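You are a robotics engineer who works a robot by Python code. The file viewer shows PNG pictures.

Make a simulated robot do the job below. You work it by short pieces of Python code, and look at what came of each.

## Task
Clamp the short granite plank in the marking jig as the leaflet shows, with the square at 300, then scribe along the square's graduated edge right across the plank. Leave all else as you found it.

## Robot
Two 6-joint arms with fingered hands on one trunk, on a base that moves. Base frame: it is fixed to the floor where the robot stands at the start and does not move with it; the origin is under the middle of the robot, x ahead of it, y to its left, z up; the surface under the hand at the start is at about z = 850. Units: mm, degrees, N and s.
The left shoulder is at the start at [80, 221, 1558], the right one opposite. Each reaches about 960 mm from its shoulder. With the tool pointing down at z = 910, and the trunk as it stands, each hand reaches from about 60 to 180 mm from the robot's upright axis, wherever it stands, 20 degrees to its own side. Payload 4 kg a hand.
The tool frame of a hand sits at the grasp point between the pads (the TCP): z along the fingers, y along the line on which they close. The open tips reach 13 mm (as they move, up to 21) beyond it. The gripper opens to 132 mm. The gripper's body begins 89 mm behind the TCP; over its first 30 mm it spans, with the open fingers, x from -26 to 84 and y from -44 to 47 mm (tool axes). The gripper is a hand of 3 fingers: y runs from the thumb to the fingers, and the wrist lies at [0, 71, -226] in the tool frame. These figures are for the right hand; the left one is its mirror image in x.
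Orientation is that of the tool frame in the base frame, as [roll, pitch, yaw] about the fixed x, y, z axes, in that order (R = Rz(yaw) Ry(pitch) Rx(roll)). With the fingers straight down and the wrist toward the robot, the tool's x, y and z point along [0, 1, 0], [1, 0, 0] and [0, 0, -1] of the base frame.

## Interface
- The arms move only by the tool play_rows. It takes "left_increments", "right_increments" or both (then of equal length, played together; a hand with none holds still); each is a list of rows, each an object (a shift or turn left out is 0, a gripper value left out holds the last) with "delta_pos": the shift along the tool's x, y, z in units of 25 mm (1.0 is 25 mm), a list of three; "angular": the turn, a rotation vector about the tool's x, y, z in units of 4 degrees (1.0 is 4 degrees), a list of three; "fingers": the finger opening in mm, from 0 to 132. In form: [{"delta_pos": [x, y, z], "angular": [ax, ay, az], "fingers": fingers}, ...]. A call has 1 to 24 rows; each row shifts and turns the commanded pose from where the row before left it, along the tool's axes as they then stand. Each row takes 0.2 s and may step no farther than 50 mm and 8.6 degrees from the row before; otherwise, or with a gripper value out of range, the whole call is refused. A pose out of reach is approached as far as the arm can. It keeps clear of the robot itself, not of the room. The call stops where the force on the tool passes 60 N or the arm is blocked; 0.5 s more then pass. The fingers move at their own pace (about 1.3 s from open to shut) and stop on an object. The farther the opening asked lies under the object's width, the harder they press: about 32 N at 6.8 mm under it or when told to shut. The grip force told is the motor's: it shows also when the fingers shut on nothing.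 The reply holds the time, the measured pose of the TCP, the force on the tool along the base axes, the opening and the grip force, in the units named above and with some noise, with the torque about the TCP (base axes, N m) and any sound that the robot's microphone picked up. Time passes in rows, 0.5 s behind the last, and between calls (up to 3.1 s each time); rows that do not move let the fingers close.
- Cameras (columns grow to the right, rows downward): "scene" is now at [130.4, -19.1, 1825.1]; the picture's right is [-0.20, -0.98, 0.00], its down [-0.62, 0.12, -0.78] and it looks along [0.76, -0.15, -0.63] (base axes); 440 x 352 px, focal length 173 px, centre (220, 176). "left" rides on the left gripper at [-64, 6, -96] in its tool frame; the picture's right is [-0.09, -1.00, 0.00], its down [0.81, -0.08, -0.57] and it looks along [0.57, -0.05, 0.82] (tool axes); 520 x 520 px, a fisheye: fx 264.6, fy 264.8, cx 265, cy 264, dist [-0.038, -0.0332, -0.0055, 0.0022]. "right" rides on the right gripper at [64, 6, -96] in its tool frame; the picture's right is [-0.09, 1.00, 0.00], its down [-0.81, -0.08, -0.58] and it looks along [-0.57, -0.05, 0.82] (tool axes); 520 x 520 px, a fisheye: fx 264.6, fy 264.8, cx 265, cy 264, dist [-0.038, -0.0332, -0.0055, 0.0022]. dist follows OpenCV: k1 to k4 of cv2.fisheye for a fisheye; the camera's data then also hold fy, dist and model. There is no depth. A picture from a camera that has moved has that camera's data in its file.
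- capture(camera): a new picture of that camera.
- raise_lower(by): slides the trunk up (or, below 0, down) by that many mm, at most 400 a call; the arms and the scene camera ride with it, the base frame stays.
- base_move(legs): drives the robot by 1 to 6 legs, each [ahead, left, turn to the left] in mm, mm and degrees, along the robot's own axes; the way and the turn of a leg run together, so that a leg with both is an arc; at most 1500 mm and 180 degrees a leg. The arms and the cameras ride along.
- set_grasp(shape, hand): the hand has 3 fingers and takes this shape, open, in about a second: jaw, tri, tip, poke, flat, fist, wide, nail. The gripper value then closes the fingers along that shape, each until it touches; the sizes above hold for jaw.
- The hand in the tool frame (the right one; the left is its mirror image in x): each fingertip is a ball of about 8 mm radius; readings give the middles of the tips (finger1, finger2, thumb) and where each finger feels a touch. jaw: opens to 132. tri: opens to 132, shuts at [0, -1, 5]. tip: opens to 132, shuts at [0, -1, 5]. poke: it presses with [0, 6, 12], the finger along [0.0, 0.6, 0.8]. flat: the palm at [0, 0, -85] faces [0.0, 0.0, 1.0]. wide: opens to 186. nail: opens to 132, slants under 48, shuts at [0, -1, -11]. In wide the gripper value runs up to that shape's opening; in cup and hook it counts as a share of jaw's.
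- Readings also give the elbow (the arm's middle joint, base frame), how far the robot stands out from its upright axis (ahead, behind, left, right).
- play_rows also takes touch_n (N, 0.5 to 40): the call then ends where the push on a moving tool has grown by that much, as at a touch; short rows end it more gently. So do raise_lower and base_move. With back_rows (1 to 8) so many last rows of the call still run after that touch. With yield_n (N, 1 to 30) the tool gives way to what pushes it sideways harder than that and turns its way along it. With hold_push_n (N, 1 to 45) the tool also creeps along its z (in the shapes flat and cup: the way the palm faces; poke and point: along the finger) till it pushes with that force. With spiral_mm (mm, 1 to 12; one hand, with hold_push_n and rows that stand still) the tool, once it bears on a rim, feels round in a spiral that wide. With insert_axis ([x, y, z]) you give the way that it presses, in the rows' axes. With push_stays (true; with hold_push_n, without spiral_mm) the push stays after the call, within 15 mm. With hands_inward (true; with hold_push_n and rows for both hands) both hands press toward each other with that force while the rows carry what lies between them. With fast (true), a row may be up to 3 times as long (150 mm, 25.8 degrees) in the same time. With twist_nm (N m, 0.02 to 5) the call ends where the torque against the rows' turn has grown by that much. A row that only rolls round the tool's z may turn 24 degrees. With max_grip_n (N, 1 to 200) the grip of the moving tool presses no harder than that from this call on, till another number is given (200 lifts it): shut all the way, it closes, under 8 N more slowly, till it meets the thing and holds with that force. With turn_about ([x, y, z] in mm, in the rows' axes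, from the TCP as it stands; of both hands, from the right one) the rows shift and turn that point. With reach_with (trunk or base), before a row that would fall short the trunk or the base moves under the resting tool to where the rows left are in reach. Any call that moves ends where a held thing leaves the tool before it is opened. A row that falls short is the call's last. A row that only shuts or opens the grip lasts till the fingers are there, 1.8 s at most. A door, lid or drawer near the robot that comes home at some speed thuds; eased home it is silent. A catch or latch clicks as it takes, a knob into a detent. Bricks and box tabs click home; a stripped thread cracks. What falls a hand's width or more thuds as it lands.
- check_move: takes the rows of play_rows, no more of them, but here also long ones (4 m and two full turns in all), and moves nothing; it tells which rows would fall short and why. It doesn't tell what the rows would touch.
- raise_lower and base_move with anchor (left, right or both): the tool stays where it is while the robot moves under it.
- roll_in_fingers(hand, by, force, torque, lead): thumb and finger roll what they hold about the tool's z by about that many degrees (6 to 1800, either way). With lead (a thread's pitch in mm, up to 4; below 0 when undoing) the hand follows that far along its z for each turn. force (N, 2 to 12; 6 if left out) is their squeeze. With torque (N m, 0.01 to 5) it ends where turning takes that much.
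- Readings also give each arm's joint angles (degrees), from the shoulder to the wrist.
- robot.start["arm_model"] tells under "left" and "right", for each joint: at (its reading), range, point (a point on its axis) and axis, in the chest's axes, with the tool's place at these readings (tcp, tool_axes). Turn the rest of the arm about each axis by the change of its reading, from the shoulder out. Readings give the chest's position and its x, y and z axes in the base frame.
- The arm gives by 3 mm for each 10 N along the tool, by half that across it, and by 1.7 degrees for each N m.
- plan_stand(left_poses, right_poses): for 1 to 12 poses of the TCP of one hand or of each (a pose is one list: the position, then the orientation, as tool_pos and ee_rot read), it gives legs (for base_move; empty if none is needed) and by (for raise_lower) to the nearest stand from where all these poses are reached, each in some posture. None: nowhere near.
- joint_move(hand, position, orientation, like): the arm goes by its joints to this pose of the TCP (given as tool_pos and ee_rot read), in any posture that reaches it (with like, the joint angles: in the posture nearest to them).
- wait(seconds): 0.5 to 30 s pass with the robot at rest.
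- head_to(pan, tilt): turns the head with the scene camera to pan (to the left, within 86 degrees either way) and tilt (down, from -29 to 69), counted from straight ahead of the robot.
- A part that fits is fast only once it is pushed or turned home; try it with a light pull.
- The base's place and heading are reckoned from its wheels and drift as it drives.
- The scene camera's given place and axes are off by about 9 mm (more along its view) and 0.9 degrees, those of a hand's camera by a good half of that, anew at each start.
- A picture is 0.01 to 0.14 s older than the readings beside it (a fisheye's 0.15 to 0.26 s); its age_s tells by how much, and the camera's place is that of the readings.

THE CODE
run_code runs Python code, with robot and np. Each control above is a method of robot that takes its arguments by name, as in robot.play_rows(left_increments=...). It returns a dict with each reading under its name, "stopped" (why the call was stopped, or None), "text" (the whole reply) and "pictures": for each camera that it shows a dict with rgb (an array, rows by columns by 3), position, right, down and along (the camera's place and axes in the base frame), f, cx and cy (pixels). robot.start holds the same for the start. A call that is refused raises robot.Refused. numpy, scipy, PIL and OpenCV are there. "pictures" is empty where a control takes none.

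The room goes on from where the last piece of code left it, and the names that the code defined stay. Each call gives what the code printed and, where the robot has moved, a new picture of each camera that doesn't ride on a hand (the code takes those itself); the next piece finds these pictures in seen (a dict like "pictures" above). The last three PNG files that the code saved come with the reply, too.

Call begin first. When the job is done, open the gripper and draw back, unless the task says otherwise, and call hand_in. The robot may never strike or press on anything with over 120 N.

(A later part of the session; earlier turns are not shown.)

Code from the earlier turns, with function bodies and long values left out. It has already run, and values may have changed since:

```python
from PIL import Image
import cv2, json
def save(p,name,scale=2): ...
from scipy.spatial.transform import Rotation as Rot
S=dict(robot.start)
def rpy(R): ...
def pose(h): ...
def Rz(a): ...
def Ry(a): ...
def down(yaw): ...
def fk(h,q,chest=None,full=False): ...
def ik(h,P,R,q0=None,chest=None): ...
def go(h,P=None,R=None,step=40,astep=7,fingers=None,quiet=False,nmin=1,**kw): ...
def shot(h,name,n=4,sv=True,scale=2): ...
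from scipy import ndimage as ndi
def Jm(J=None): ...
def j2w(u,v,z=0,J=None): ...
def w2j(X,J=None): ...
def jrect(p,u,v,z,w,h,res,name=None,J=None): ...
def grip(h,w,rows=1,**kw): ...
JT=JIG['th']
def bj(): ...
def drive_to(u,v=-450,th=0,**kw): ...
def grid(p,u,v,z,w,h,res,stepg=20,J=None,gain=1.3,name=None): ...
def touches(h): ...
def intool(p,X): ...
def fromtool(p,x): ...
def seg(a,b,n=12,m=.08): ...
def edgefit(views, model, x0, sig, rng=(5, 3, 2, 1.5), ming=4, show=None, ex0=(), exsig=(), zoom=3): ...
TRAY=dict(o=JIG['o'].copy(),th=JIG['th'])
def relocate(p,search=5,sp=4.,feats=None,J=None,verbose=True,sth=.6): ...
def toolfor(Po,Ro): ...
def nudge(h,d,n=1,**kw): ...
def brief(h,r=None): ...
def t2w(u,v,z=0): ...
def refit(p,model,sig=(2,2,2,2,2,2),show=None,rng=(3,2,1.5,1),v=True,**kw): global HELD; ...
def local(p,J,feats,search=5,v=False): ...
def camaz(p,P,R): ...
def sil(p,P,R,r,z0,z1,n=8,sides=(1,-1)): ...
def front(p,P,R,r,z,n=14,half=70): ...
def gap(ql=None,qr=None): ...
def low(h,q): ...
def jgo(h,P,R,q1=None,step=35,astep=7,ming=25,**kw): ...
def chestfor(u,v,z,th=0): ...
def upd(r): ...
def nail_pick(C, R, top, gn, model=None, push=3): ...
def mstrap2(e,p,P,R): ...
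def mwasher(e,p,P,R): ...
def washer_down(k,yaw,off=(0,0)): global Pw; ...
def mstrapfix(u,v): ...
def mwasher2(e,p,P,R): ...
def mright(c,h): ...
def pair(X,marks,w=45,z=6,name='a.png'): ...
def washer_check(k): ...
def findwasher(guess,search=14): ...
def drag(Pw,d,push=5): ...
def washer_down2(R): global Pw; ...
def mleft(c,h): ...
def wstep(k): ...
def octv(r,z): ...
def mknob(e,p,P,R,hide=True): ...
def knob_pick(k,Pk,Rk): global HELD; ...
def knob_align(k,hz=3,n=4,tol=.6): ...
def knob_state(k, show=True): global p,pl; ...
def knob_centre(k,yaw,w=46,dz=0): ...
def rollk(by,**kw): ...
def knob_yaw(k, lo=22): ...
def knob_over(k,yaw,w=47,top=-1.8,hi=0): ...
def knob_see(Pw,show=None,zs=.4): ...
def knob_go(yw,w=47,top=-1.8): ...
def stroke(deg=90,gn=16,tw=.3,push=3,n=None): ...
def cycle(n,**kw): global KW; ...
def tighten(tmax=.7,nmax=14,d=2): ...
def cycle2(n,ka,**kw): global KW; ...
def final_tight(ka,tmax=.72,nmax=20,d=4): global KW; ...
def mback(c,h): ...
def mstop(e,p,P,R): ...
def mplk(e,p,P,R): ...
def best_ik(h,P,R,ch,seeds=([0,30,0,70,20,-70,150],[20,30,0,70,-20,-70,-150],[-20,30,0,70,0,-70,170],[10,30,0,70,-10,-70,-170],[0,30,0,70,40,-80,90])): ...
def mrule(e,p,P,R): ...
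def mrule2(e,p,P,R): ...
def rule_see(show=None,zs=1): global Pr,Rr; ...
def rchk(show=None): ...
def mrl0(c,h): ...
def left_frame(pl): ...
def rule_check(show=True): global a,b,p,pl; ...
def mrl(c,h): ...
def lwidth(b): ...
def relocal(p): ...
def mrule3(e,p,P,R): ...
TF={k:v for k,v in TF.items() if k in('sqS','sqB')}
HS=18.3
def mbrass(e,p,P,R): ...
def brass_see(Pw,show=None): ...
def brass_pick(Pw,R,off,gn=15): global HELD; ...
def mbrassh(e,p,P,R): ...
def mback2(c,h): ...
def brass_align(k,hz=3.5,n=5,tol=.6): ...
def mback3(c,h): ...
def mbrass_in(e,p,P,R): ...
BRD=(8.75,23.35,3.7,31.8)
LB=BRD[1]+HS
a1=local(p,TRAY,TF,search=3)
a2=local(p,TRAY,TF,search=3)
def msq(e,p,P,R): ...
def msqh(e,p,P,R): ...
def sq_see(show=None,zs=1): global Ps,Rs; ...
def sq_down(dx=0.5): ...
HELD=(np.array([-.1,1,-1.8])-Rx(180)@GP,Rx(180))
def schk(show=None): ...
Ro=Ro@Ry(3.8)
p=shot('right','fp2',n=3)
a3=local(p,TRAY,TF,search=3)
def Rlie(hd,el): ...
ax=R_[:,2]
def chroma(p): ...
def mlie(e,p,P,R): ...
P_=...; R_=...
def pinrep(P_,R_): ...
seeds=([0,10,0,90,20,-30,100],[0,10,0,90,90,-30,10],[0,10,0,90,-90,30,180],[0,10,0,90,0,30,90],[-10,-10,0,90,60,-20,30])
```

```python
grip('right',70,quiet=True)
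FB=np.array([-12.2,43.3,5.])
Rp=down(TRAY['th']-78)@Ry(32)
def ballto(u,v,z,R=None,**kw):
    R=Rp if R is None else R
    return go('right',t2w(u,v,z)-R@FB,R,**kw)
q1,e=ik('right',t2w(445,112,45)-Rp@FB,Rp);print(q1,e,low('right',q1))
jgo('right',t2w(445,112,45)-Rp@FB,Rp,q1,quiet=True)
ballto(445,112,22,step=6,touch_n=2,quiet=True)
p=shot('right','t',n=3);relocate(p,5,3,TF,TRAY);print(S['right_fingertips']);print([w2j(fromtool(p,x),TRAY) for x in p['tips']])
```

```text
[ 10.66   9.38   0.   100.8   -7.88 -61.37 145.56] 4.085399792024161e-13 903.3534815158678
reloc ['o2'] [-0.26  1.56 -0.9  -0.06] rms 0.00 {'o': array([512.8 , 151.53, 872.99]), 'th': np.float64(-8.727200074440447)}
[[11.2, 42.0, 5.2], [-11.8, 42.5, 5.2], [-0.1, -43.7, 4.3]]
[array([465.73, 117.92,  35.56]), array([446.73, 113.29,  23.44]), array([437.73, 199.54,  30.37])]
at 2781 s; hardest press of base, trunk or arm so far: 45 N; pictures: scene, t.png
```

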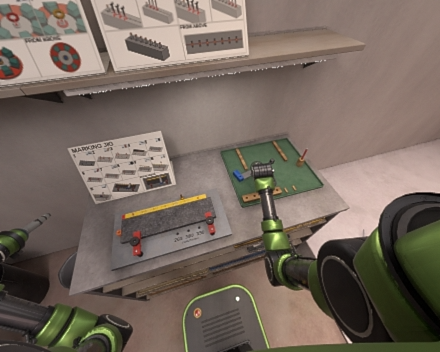

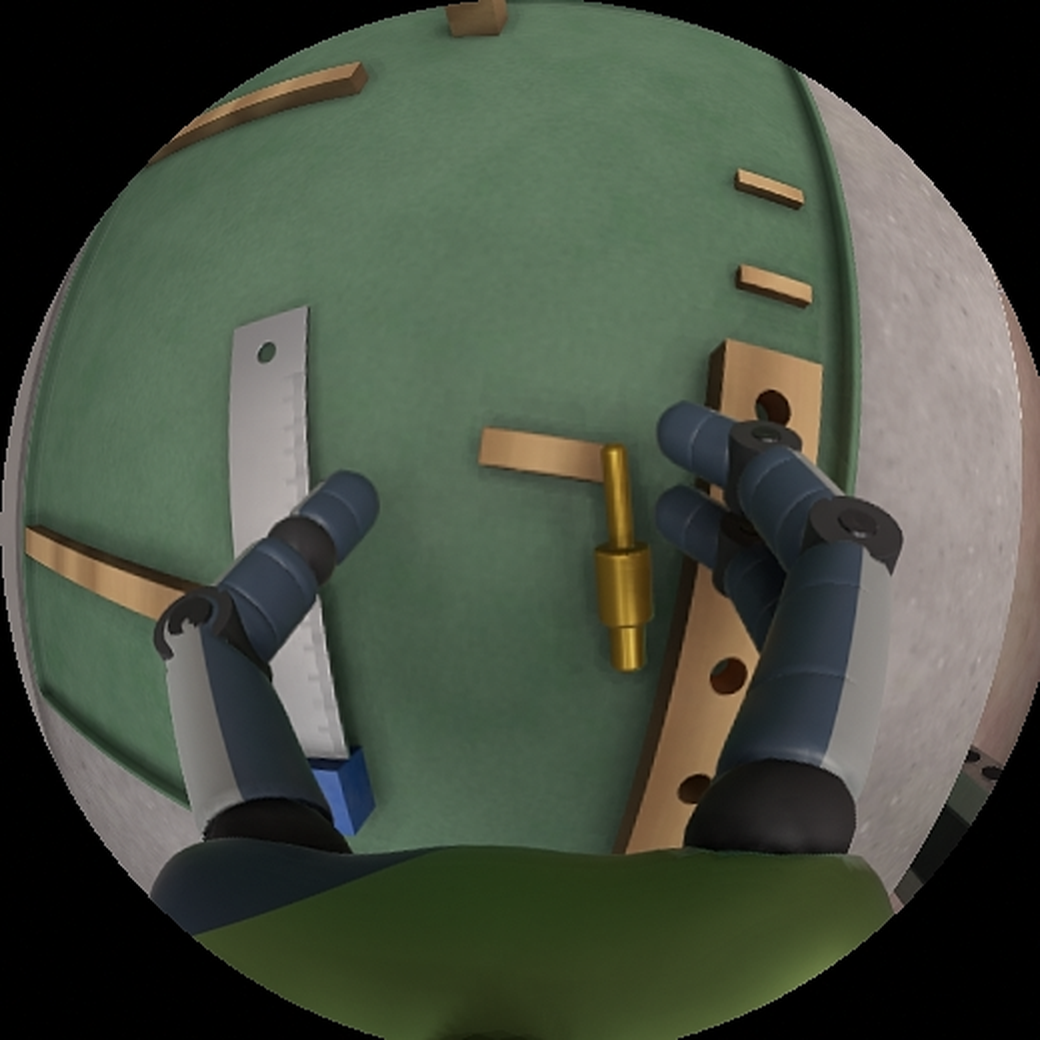

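```python
FB=np.array([-12.,42.7,5.])
r=ballto(444,112,1.5,step=4,touch_n=2.5,quiet=True);assert not S['stopped']
r=ballto(443.5,128,1.5,step=3,touch_n=3,quiet=False)
p=shot('right','t',n=2);print([w2j(fromtool(p,x),TRAY) for x in p['tips']])
```

```text
right t 2784.8 pos [614.0, -312.0, 886.0] rot [179.6, -32.2, -86.3] F [0.1, -0.5, 0.6] T [-0.01, 0.0, -0.01] w 68.5 gf 0.0 q [10, 10, 0, 93, -9, -54, 147] 
[array([463.86, 131.94,  14.83]), array([444.88, 126.83,   2.47]), array([435.92, 213.54,   9.06])]
at 2786 s; hardest press of base, trunk or arm so far: 45 N; pictures: scene, t.png
```

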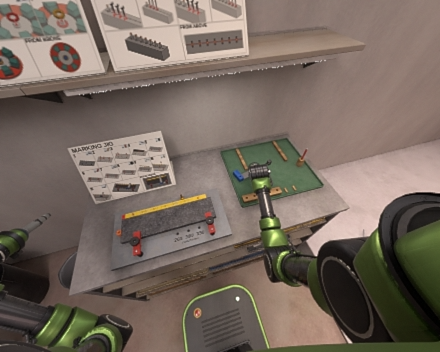

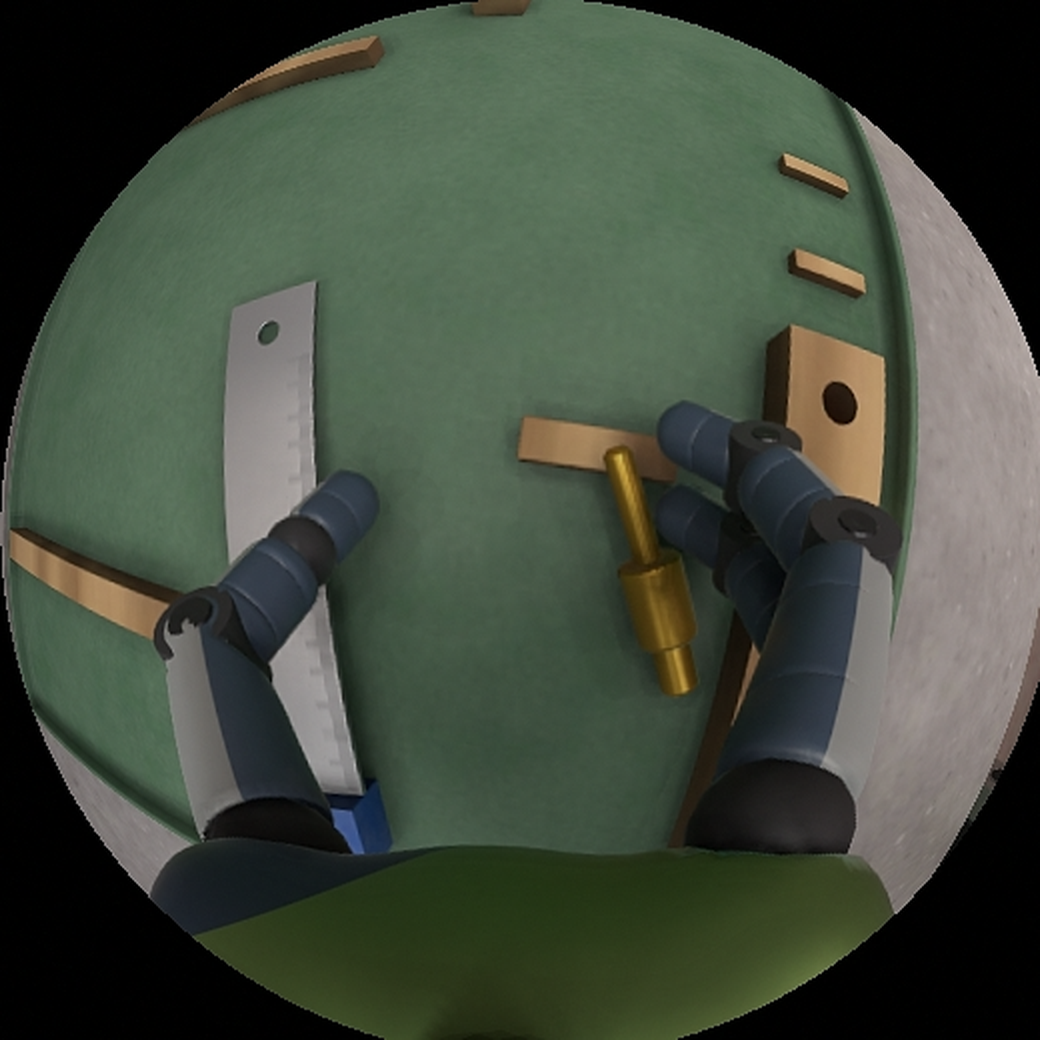

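```python
nudge('right',Jm(TRAY)@np.array([0,-3,0]),quiet=True);grip('right',44,quiet=True)
FB=np.array([-12.,29.9,5.]);r=ballto(443.5,126,1.5,step=3,touch_n=3,quiet=True)
for (u,v,z,y) in ((443,134,1,-74),(440,142,-1,-68),(433,151,-3.5,-58),(425,157,-4,-48)):
    Rp=down(TRAY['th']+y)@Ry(32);r=ballto(u,v,z,step=2.5,astep=2,touch_n=3,quiet=True)
    if r['stopped']: break
p=shot('right','t',n=2);print([w2j(fromtool(p,x),TRAY) for x in p['tips']]);brief('right')
```

```text
[array([439.88, 172.44,   8.62]), array([424.52, 159.01,  -4.2 ]), array([390.87, 210.99,   3.26])]
right t 2796.3 pos [634.5, -282.1, 879.4] rot [-179.7, -31.9, -57.0] F [-0.1, -0.6, 0.1] T [0.03, 0.02, 0.01] w 43.5 gf 0.2 q [15, 7, 0, 96, 22, -58, 107]
at 2796 s; hardest press of base, trunk or arm so far: 45 N; pictures: scene, t.png
```

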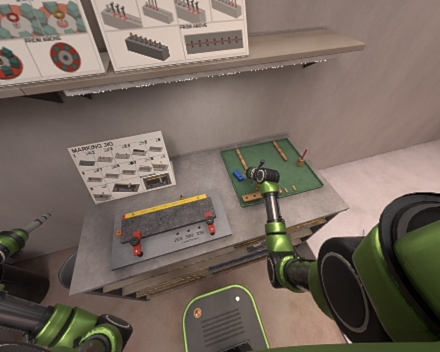

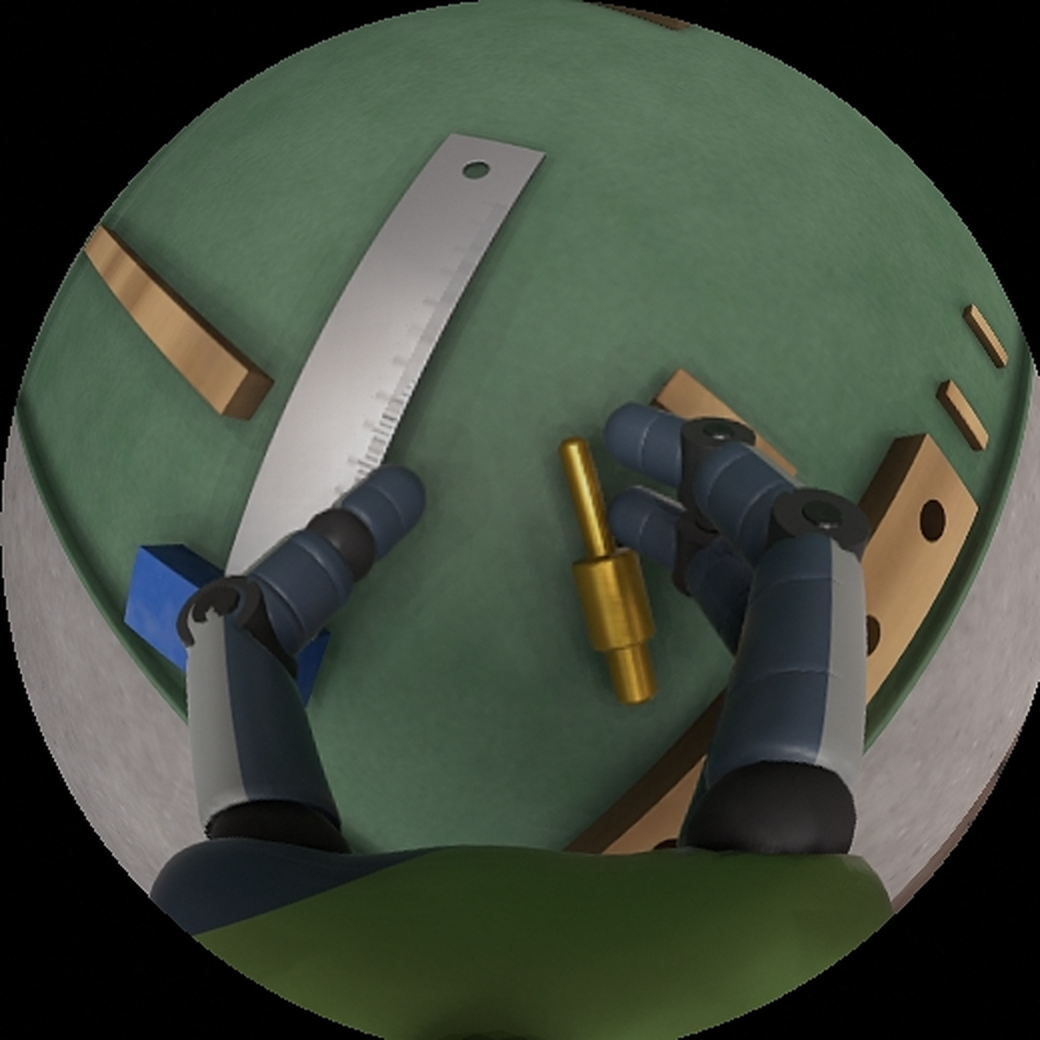

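```python
nudge('right',Jm(TRAY)@np.array([4,-2.5,0]),2,quiet=True);nudge('right',[0,0,45],8,quiet=True,touch_n=3)
go('right',t2w(395,125,55),down(TRAY['th']-35)@Ry(5),step=12,astep=5,quiet=True)
p=shot('right','t',n=3);relocate(p,5,3,TF,TRAY)
def findpin(p,u,v,w=130):
    im=jrect(p,u,v,-6.75,w,w,.25,J=TRAY).astype(float);c=(im[...,0]-im[...,2])/(im.sum(2)+25)
    m=(c>.2)&(im[...,2]<.42*im[...,0]+0);m=ndi.binary_closing(m,iterations=4);lab,n=ndi.label(m);cs=ndi.center_of_mass(m,lab,range(1,n+1));sz=ndi.sum(m,lab,range(1,n+1))
    k=int(np.argmax(sz));yy,xx=np.nonzero(lab==k+1);X=np.c_[u-w/2+(xx+.5)*.25,v+w/2-(yy+.5)*.25];c0=X.mean(0);U,s,V=np.linalg.svd(X-c0,full_matrices=False);d=V[0];t=(X-c0)@d
    if t.max()<-t.min(): d=-d;t=-t
    nn=(X-c0)@np.array([-d[1],d[0]]);wide=t[np.abs(nn)>7]
    print('area',sz[k]/16,'len',t.max()-t.min(),'body',wide.min(),wide.max(),'width',nn.min(),nn.max())
    o=np.clip(im*1.4,0,255).astype(np.uint8);o[(lab==k+1)^ndi.binary_erosion(lab==k+1)]=(255,0,255);Image.fromarray(o).save('a.png')
    return np.r_[c0+d*(np.percentile(wide,2)+np.percentile(wide,98))/2,-6.75],np.degrees(np.arctan2(d[1],d[0]))
PC,PH=findpin(p,405,150,96);print(PC,PH)
```

```text
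reloc ['o1', 'o3', 'b1h'] [ 1.44 -1.19 -0.48  0.08] rms 0.12 {'o': array([513.67, 150.25, 872.51]), 'th': np.float64(-8.646941156650431)}
area 733.125 len 74.96162952058809 body -12.3371638684722 11.995100774118097 width -8.455880140726444 8.517541974386523
[405.16 148.55  -6.75] 52.59782727123764
at 2803 s; hardest press of base, trunk or arm so far: 45 N; pictures: scene, t.png, a.png
```

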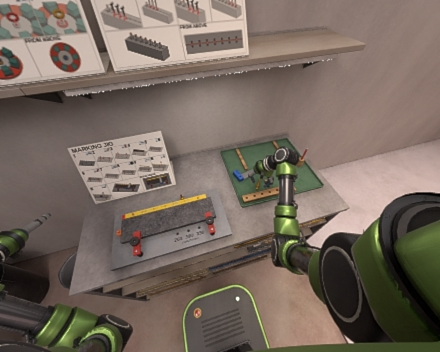

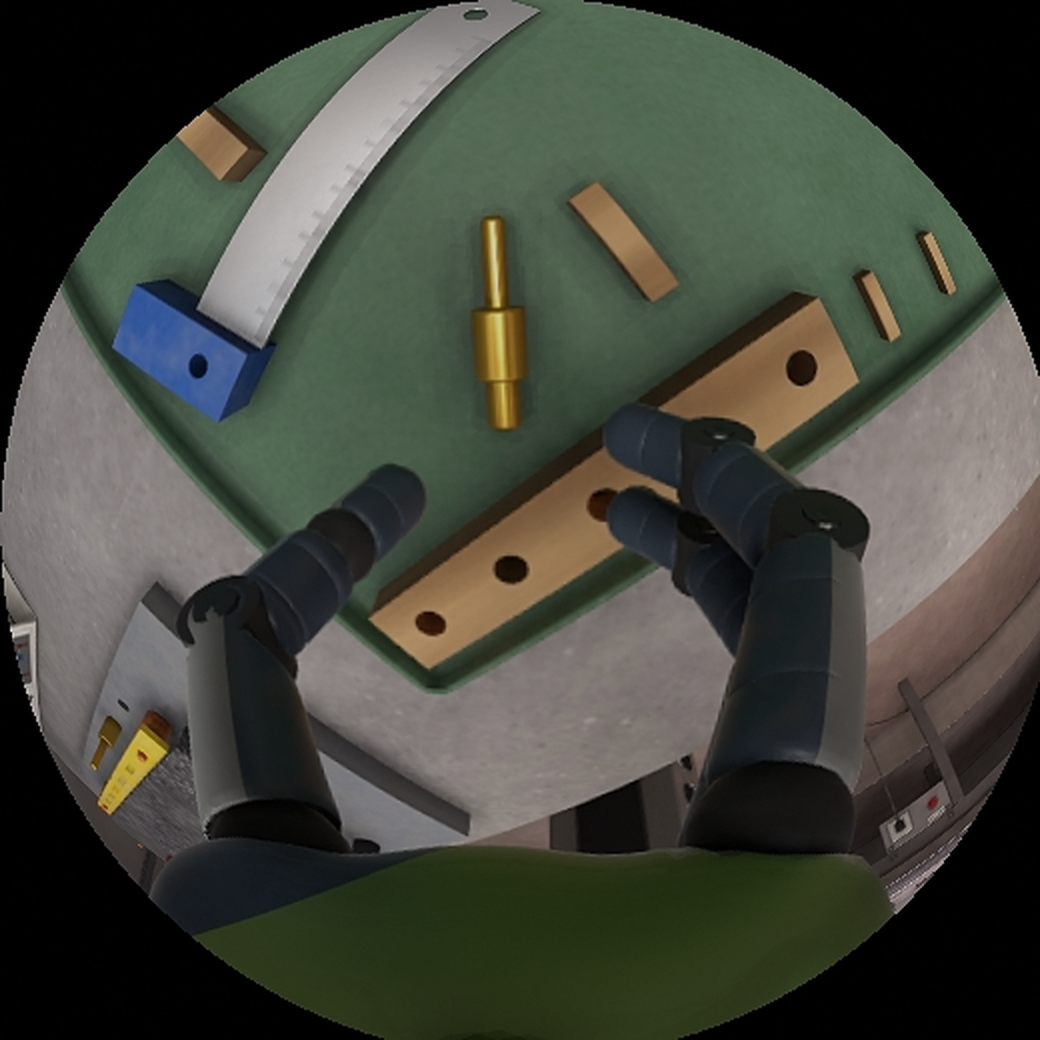

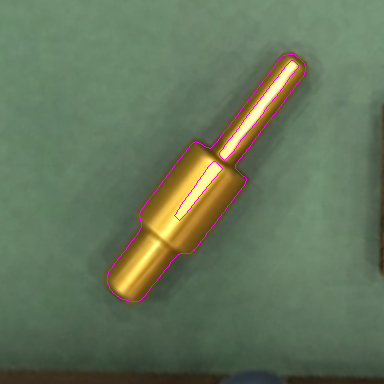

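```python
grip('right',36,quiet=True)
Rg=down(TRAY['th']+PH-90)@Ry(-12);BC=np.array([0,-.3,4.7])
q1,e=ik('right',t2w(*PC)-Rg@BC+[0,0,40],Rg);print(q1,e)
go('right',t2w(*PC)-Rg@BC+[0,0,24],Rg,step=8,astep=4,quiet=True)
for hz in (24,10):
    p=shot('right','t',n=2,sv=False);relocate(p,4,3,TF,TRAY,verbose=False);PC,PH=findpin(p,PC[0]+3,PC[1]+4,84);print(PC,PH,intool(p,t2w(*PC)))
    Rg=down(TRAY['th']+PH-90)@Ry(-12);go('right',t2w(*PC)-Rg@BC+[0,0,10 if hz==24 else 5],Rg,step=4,astep=2,touch_n=2.5,quiet=True)
r=nudge('right',[0,0,-9],9,touch_n=2.5);touches('right')
p=shot('right','t',n=2);relocate(p,4,3,TF,TRAY,verbose=False);PC,PH=findpin(p,PC[0]+3,PC[1]+4,84);print(PC,PH,intool(p,t2w(*PC)),[w2j(fromtool(p,x),TRAY) for x in p['tips']])
```

```text
[  24.07   29.07    0.     73.58   42.26 -100.24  116.01] 4.4947309747064564e-13
area 883.3125 len 77.49701953236881 body -17.042322964433886 12.083727519985342 width -8.522510818629733 8.474642888336195
[404.84 148.03  -6.75] 52.62760893825155 [ 4.82  0.7  28.53]
area 891.5 len 78.15080571741416 body -17.526684253627458 12.856837662894984 width -8.477502459787857 8.612924586403821
[404.88 148.02  -6.75] 52.597324091669854 [ 2.63 -0.98 14.37]
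right t 2811.3 pos [600.7, -273.4, 874.3] rot [-179.9, 12.1, -46.0] F [-0.8, 0.2, 1.1] T [-0.03, -0.02, 0.0] w 35.8 gf 0.2 q [24, 28, 0, 70, 42, -97, 112] STOP
   > stopped in row 6 (right hand): the force on the tool changed by as much as was asked; the commanded pose now lies on the row's line, as far along as the tool got
right_touch [[16.0, 25.8, 15.1], None, None]
area 915.875 len 78.84415311211416 body -18.305717794007588 13.132237310911119 width -8.590283277034581 8.702572972441383
[404.31 147.83  -6.75] 52.77528195503833 [-0.67  0.3   8.27] [array([433.  , 142.81,  -6.51]), array([417.77, 123.85,  -1.61]), array([382.92, 166.44,  -1.93])]
at 2812 s; hardest press of base, trunk or arm so far: 45 N; pictures: scene, t.png, a.png
```

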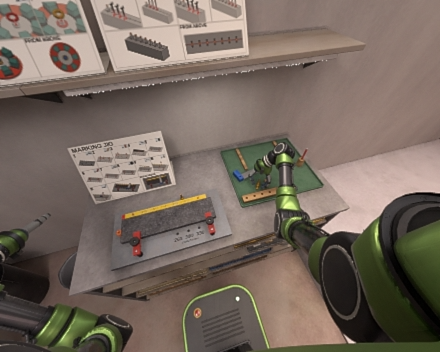

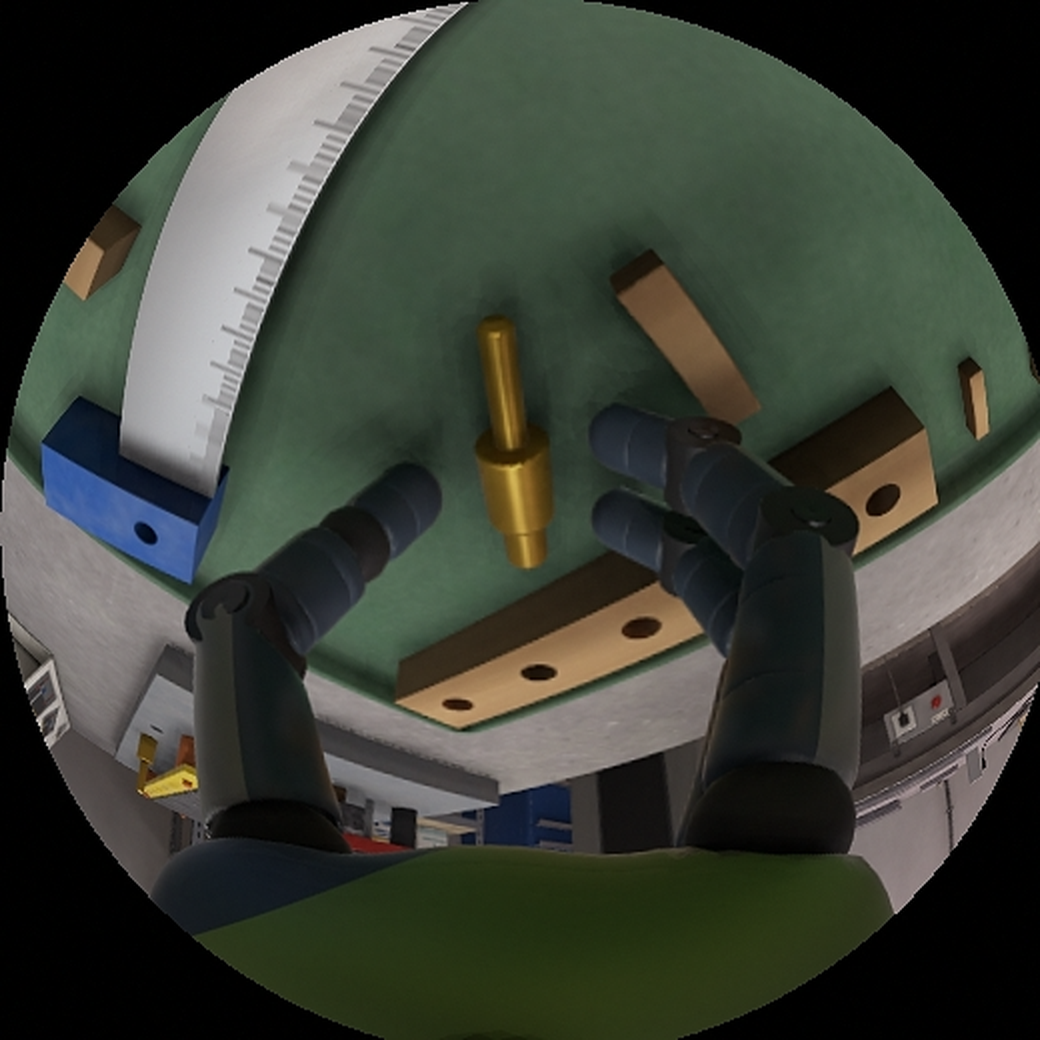

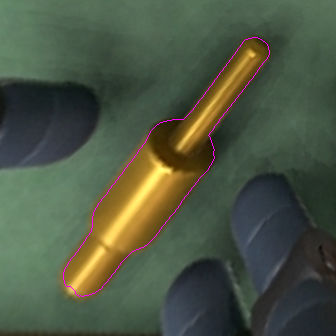

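```python
PC=np.array([405.1,148.45,-6.75]);nudge('right',[0,0,3],quiet=True)
Rg=down(TRAY['th']+PH-90)@Ry(-6);go('right',t2w(*PC)-Rg@BC+[0,0,5],Rg,step=3,astep=2,touch_n=2.5,quiet=True)
r=nudge('right',[0,0,-8],8,touch_n=2.5);touches('right')
p=shot('right','t',n=2,sv=False);relocate(p,4,3,TF,TRAY,verbose=False);PC2,PH2=findpin(p,PC[0]+3,PC[1]+4,84);e=intool(p,t2w(*PC));print(PC2,PH2,e,[w2j(fromtool(p,x),TRAY) for x in p['tips']])
```

```text
right t 2816.0 pos [597.7, -273.1, 872.0] rot [179.7, 6.2, -46.2] F [0.0, 0.0, -0.2] T [-0.06, -0.01, 0.0] w 35.6 gf 0.0 q [24, 24, 0, 76, 40, -94, 111] STOP
   > stopped in row 6 (right hand): the force on the tool changed by as much as was asked; the commanded pose now lies on the row's line, as far along as the tool got
area 895.9375 len 77.95225691594013 body -17.38283055280431 12.64394477046222 width -8.553756058990908 8.677858719099591
[404.76 147.81  -6.75] 52.622770512844404 [-0.23 -0.65  5.91] [array([434.05, 142.11,  -7.28]), array([418.5 , 122.92,  -4.95]), array([383.79, 165.63,  -4.19])]
at 2817 s; hardest press of base, trunk or arm so far: 45 N; pictures: scene, a.png
```

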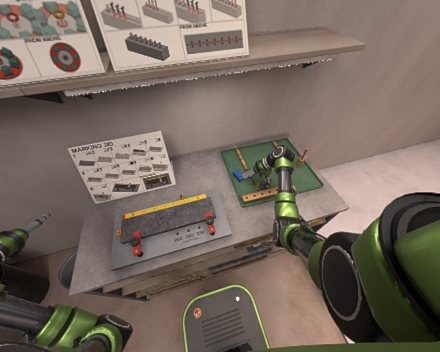

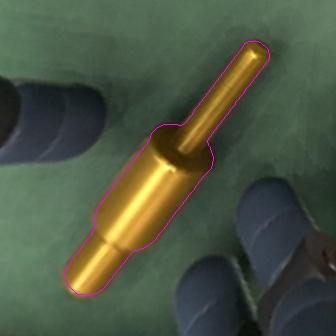

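```python
grip('right',22,quiet=True);grip('right',0,max_grip_n=20);touches('right');print(S['right_fingertips'])
nudge('right',[0,0,9],4);touches('right')
p=shot('right','t',n=3)
P0,R0=p['tool'];Rl=Jm(TRAY)@Rlie(PH,0);HELD=(np.array([0,0,5.5])+R0.T@Rl@[0,0,BRD[1]/2],R0.T@Rl)
def mlieh(e,p,P,R):
    r,H,rt,hp=BRD;az=camaz(p,P,R)[0];K=np.kron(np.eye(2),Rz(az+90).T)
    return np.vstack([sil(p,P,R,r,-1,-H+1,12),sil(p,P,R,5.9,-H-7,-H-HS+3,8),sil(p,P,R,rt,10,hp-4,14),seg((-3,0,-LB),(3,0,-LB),3)@K,seg((-1,0,hp),(1,0,hp),3)@K])
def pchk(show=None):
    p=shot('right','t',n=2,sv=False);refit(chroma(p),mlieh,sig=(1.5,1.5,2,2,2,.01),rng=(5,3,2,1),show=show,zoom=4,v=False);print('  centre',HELD[0]-HELD[1][:,2]*BRD[1]/2,'axis',HELD[1][:,2],'w',S['right_grip_width'],'gf',S['right_grip_force']);return p
pchk();upd(robot.wait(seconds=6));pchk('a.png');touches('right')
```

```text
right t 2819.4 pos [600.2, -274.0, 872.0] rot [179.7, 6.2, -46.0] F [1.0, -0.6, -0.7] T [0.0, 0.02, -0.01] w 14.6 gf 20.0 q [24, 24, 0, 76, 40, -94, 110] 
right_touch [[10.4, 10.4, 5.3], [-10.3, 8.7, 6.6], [0.0, -7.6, 4.7]]
[[12.0, 15.5, 4.8], [-11.6, 14.0, 5.0], [0.0, -14.1, 3.8]]
right t 2820.6 pos [597.9, -271.9, 879.7] rot [179.7, 6.2, -46.0] F [0.1, 0.1, -0.4] T [-0.04, 0.05, -0.02] w 14.7 gf 20.4 q [24, 24, 0, 78, 40, -95, 111] 
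right_touch [[9.7, 9.5, 4.3], [-11.1, 9.0, 8.1], [0.1, -7.8, 2.6]]
  centre [2.78 0.36 8.02] axis [ 0.95  0.05 -0.31] w 14.2 gf 20.3
  centre [2.65 0.39 8.33] axis [ 0.95  0.04 -0.31] w 14.0 gf 20.5
right_touch [[9.7, 10.1, 3.5], [-11.2, 8.9, 6.7], [-0.1, -8.1, 3.9]]
at 2830 s; hardest press of base, trunk or arm so far: 45 N; pictures: scene, t.png, a.png
```

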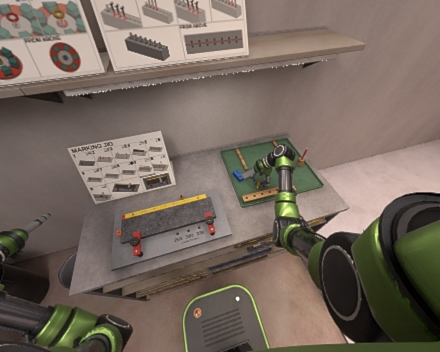

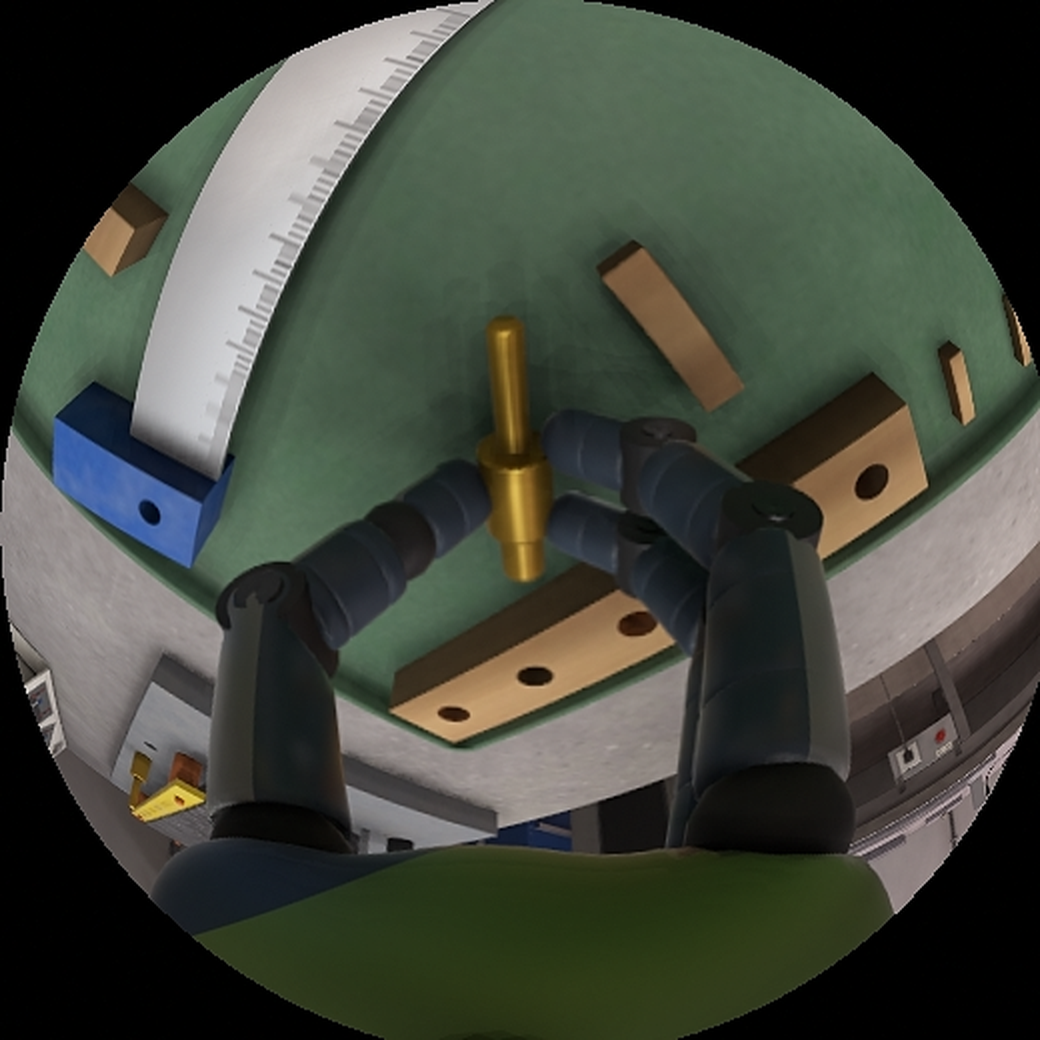

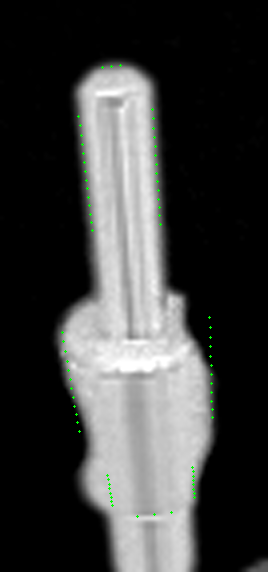

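```python
ims=[]
for i in range(4):
    p=shot('right','t',n=2,sv=False);print(S['time_s'],S['right_grip_width'],S['right_grip_force'],S['right_force'],S['right_touch'],p['tips'].round(1).tolist())
    ims.append(cv2.resize(np.clip(p['rgb'][140:310,215:300]*1.6,0,255).astype(np.uint8),None,fx=4,fy=4,interpolation=cv2.INTER_CUBIC))
    if i<3: upd(robot.wait(seconds=4))
Image.fromarray(np.hstack(ims)).save('a.png')
```

```text
2831.2 14.0 19.6 [-0.2, 0.4, -0.6] [[9.5, 9.7, 3.9], [-11.4, 8.7, 6.8], [0.6, -7.8, 4.3]] [[12.0, 15.5, 4.8], [-11.4, 14.1, 4.3], [-0.2, -14.4, 3.0]]
2836.2 14.3 20.4 [-0.9, 0.3, 0.0] [[9.7, 8.2, 4.3], [-11.3, 8.3, 7.4], [-0.1, -8.2, 3.9]] [[11.6, 14.0, 4.1], [-12.2, 12.9, 4.7], [-0.2, -14.4, 3.0]]
2841.2 14.3 19.9 [1.3, -1.5, -1.4] [[10.5, 9.4, 3.8], [-10.8, 7.4, 6.7], [-0.1, -7.5, 4.1]] [[11.6, 14.0, 4.1], [-12.2, 12.9, 4.7], [-0.2, -14.4, 3.0]]
2846.2 14.3 20.2 [0.0, -0.4, -1.4] [[10.2, 8.7, 3.7], [-10.1, 7.8, 6.8], [0.1, -7.6, 3.5]] [[11.6, 14.0, 4.1], [-12.2, 12.9, 4.7], [-0.2, -14.4, 3.0]]
at 2846 s; hardest press of base, trunk or arm so far: 45 N; pictures: scene, a.png
```

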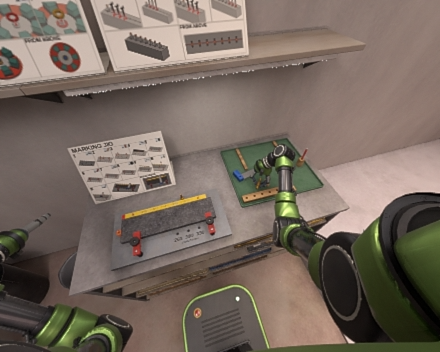

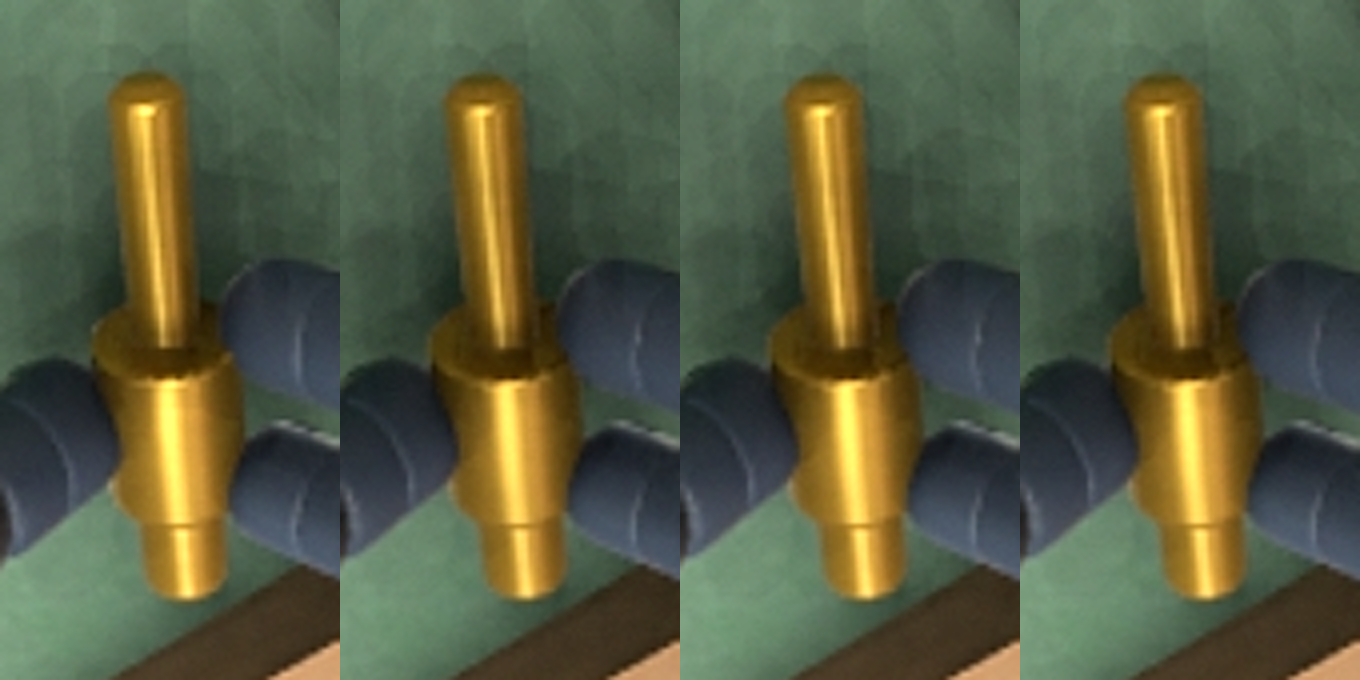

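```python
def setaxis(c,a):
    global HELD
    a=np.array(a,float);a/=np.linalg.norm(a);y=np.array([0,-1.,0]);y-=a*(a@y);y/=np.linalg.norm(y);HELD=(np.array(c)+a*BRD[1]/2,np.c_[np.cross(y,a),y,a])
setaxis([.5,.5,5.8],[.98,.04,-.19])
nudge('right',[0,0,35],7,quiet=True)
P,R=toolfor(t2w(405,160,85),Rz(JT-10));print(rpy(R),R[:,2]);q1,e=ik('right',P,R,[20,0,0,95,70,-50,30]);print(q1,e)
q0=np.array(S['right_joint angles'])
for t in np.linspace(0,1,7):
    q=q0+(q1-q0)*t;P_,R_=fk('right',q);print(np.round(w2j(P_,TRAY)),round(low('right',q)),[np.round(w2j(x)).tolist() for x in fk('right',q,full=True)[2][3:7]])
```

```text
[168.11 -78.79  -6.52] [ 0.93 -0.31 -0.19]
[ 31.26  -6.8    0.    97.62  78.42 -63.1   11.44] 1.4939981510329768e-12
[405. 146.  45.] 892 [[343.0, -188.0, 204.0], [390.0, -83.0, 200.0], [481.0, 120.0, 269.0], [442.0, 143.0, 216.0]]
[398. 160.  24.] 868 [[334.0, -218.0, 188.0], [383.0, -113.0, 178.0], [480.0, 90.0, 237.0], [437.0, 119.0, 190.0]]
[392. 173.  16.] 859 [[323.0, -248.0, 174.0], [374.0, -145.0, 160.0], [476.0, 58.0, 207.0], [432.0, 94.0, 167.0]]
[388. 182.  19.] 863 [[310.0, -278.0, 164.0], [363.0, -177.0, 144.0], [471.0, 26.0, 181.0], [426.0, 68.0, 148.0]]
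[389. 182.  32.] 878 [[295.0, -308.0, 157.0], [350.0, -210.0, 131.0], [463.0, -8.0, 157.0], [419.0, 40.0, 131.0]]
[394. 173.  52.] 900 [[279.0, -339.0, 153.0], [335.0, -243.0, 122.0], [453.0, -42.0, 136.0], [413.0, 12.0, 118.0]]
[404. 154.  74.] 919 [[261.0, -368.0, 152.0], [319.0, -275.0, 115.0], [441.0, -77.0, 119.0], [406.0, -18.0, 107.0]]
at 2848 s; hardest press of base, trunk or arm so far: 45 N; pictures: scene
```

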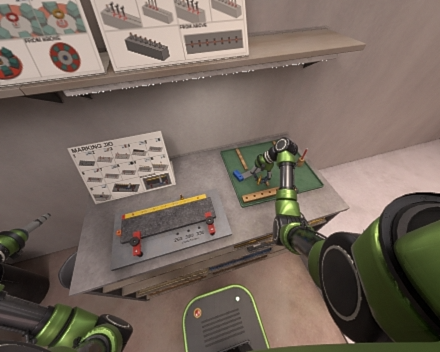

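```python
def cpath(h,P,R,n=8,v=True):
    P0,R0=pose(h);rv=Rot.from_matrix(R0.T@R).as_rotvec();q=np.array(S[h+'_joint angles']);ok=True;out=[]
    for t in np.linspace(0,1,n+1)[1:]:
        q,e=ik(h,P0+(P-P0)*t,R0@Rot.from_rotvec(rv*t).as_matrix(),q);ok&=e<1;out.append((round(e,1),np.round(q).astype(int).tolist(),round(low(h,q)),round(gap(**{'q'+h[0]:q}))))
    if v or not ok:
        for o in out: print('   ',o)
    return ok
go('right',t2w(405,150,70),step=8,quiet=True)
assert cpath('right',P,R)
go('right',P,R,step=10,astep=3.5)
p=pchk('a.png');save(p,'t.png');touches('right')
```

```text
(np.float64(0.0), [24, 21, 0, 93, 41, -98, 110], 916, 312)
    (np.float64(0.0), [24, 15, 0, 99, 41, -92, 101], 916, 312)
    (np.float64(0.0), [24, 9, 0, 104, 43, -86, 91], 917, 312)
    (np.float64(0.0), [25, 4, 0, 107, 46, -79, 80], 918, 312)
    (np.float64(0.0), [26, -1, 0, 108, 51, -72, 66], 919, 312)
    (np.float64(0.0), [28, -4, 0, 107, 59, -67, 49], 921, 312)
    (np.float64(0.0), [30, -6, 0, 103, 68, -63, 31], 923, 312)
    (np.float64(0.0), [31, -7, 0, 98, 78, -63, 11], 919, 312)
right t 2854.6 pos [606.3, -270.9, 946.7] rot [177.0, -72.5, -17.0] F [0.2, -0.5, -0.5] T [-0.01, 0.0, -0.05] w 14.3 gf 20.2 q [30, -7, 0, 102, 72, -63, 24] 
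right t 2855.4 pos [606.2, -271.4, 946.8] rot [167.3, -79.0, -5.7] F [0.1, 0.4, -1.0] T [-0.01, -0.03, 0.03] w 14.3 gf 20.1 q [31, -7, 0, 98, 78, -63, 11] 
  centre [ 2.1  -0.35 10.32] axis [ 0.95  0.04 -0.3 ] w 14.3 gf 20.5
right_touch [[10.3, 9.2, 3.7], [-10.9, 7.9, 6.6], [-0.5, -8.0, 4.0]]
at 2856 s; hardest press of base, trunk or arm so far: 45 N; pictures: scene, a.png, t.png
```

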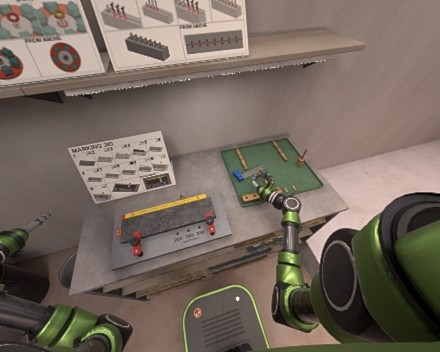

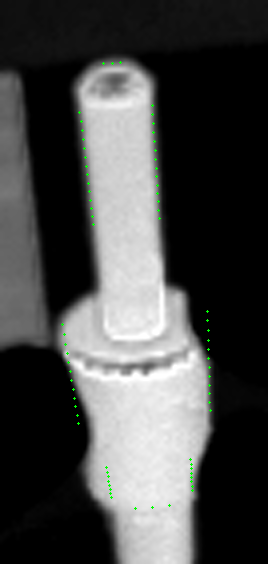

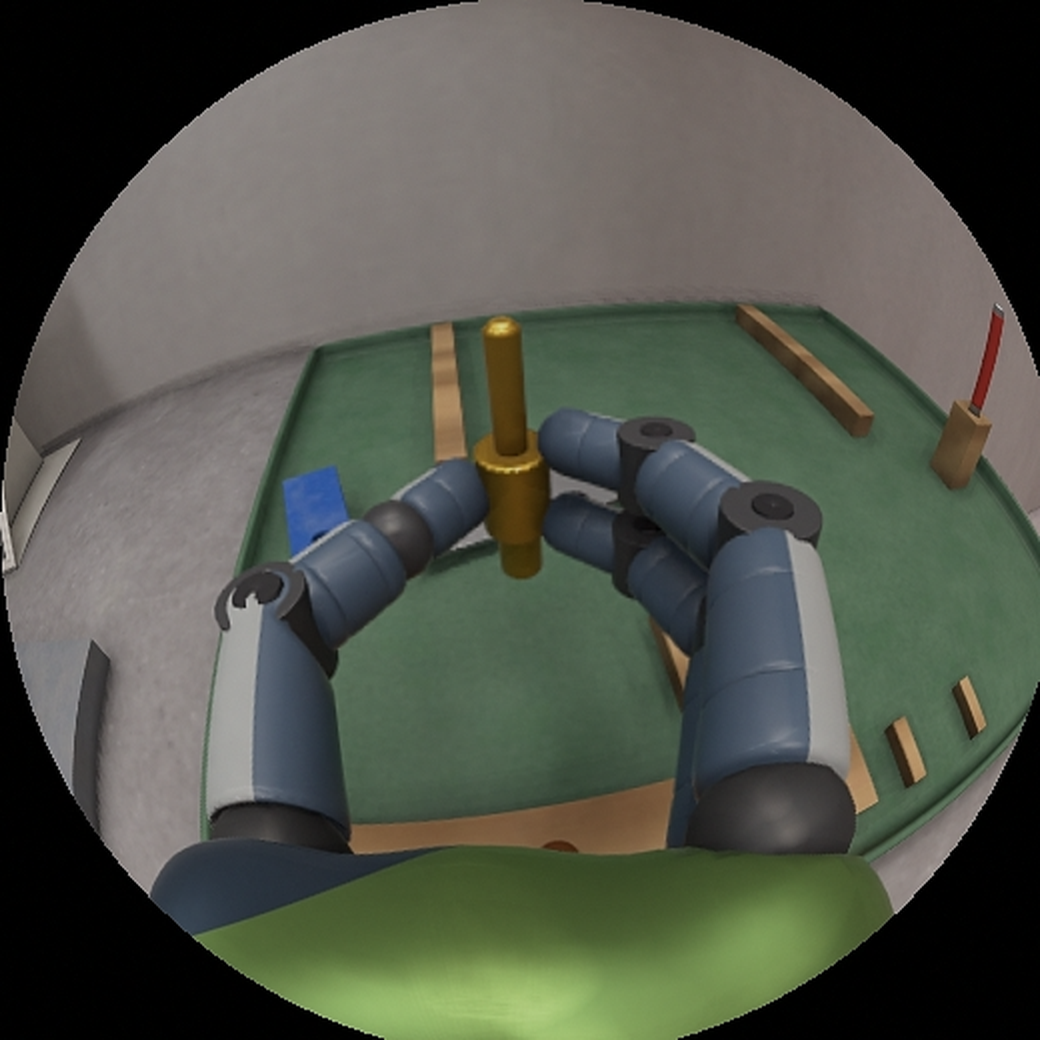

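```python
setaxis([.5,.5,5.8],[.98,.04,-.19])
P,R=toolfor(j2w(190,150,140),Rz(JT));assert cpath('right',P,R,4)
go('right',P,R,step=15,astep=3,quiet=True)
u0,v0=bj()[0];drive_to(u0-60,v0-170);drive_to(u0-190,v0-170);print(bj(),w2j(pose('right')[0]))
p=shot('right','t',n=3);touches('right')
```

```text
(np.float64(0.0), [24, -10, 0, 103, 77, -59, 15], 933, 312)
    (np.float64(0.0), [16, -13, 0, 108, 74, -54, 19], 947, 312)
    (np.float64(0.0), [8, -14, 0, 111, 70, -49, 24], 958, 312)
    (np.float64(0.0), [-1, -14, 0, 114, 65, -44, 30], 962, 312)
base [-84.8 261.3  -9.6] stop None
base [-59.1 389.9  -9.5] stop None
(array([-143.78, -603.69]), np.float64(-0.814941133340696)) [  7.49 -19.14 128.89]
right_touch [[9.7, 8.8, 4.1], [-11.3, 7.0, 6.8], [0.1, -8.0, 3.3]]
at 2866 s; hardest press of base, trunk or arm so far: 45 N; pictures: scene, t.png
```

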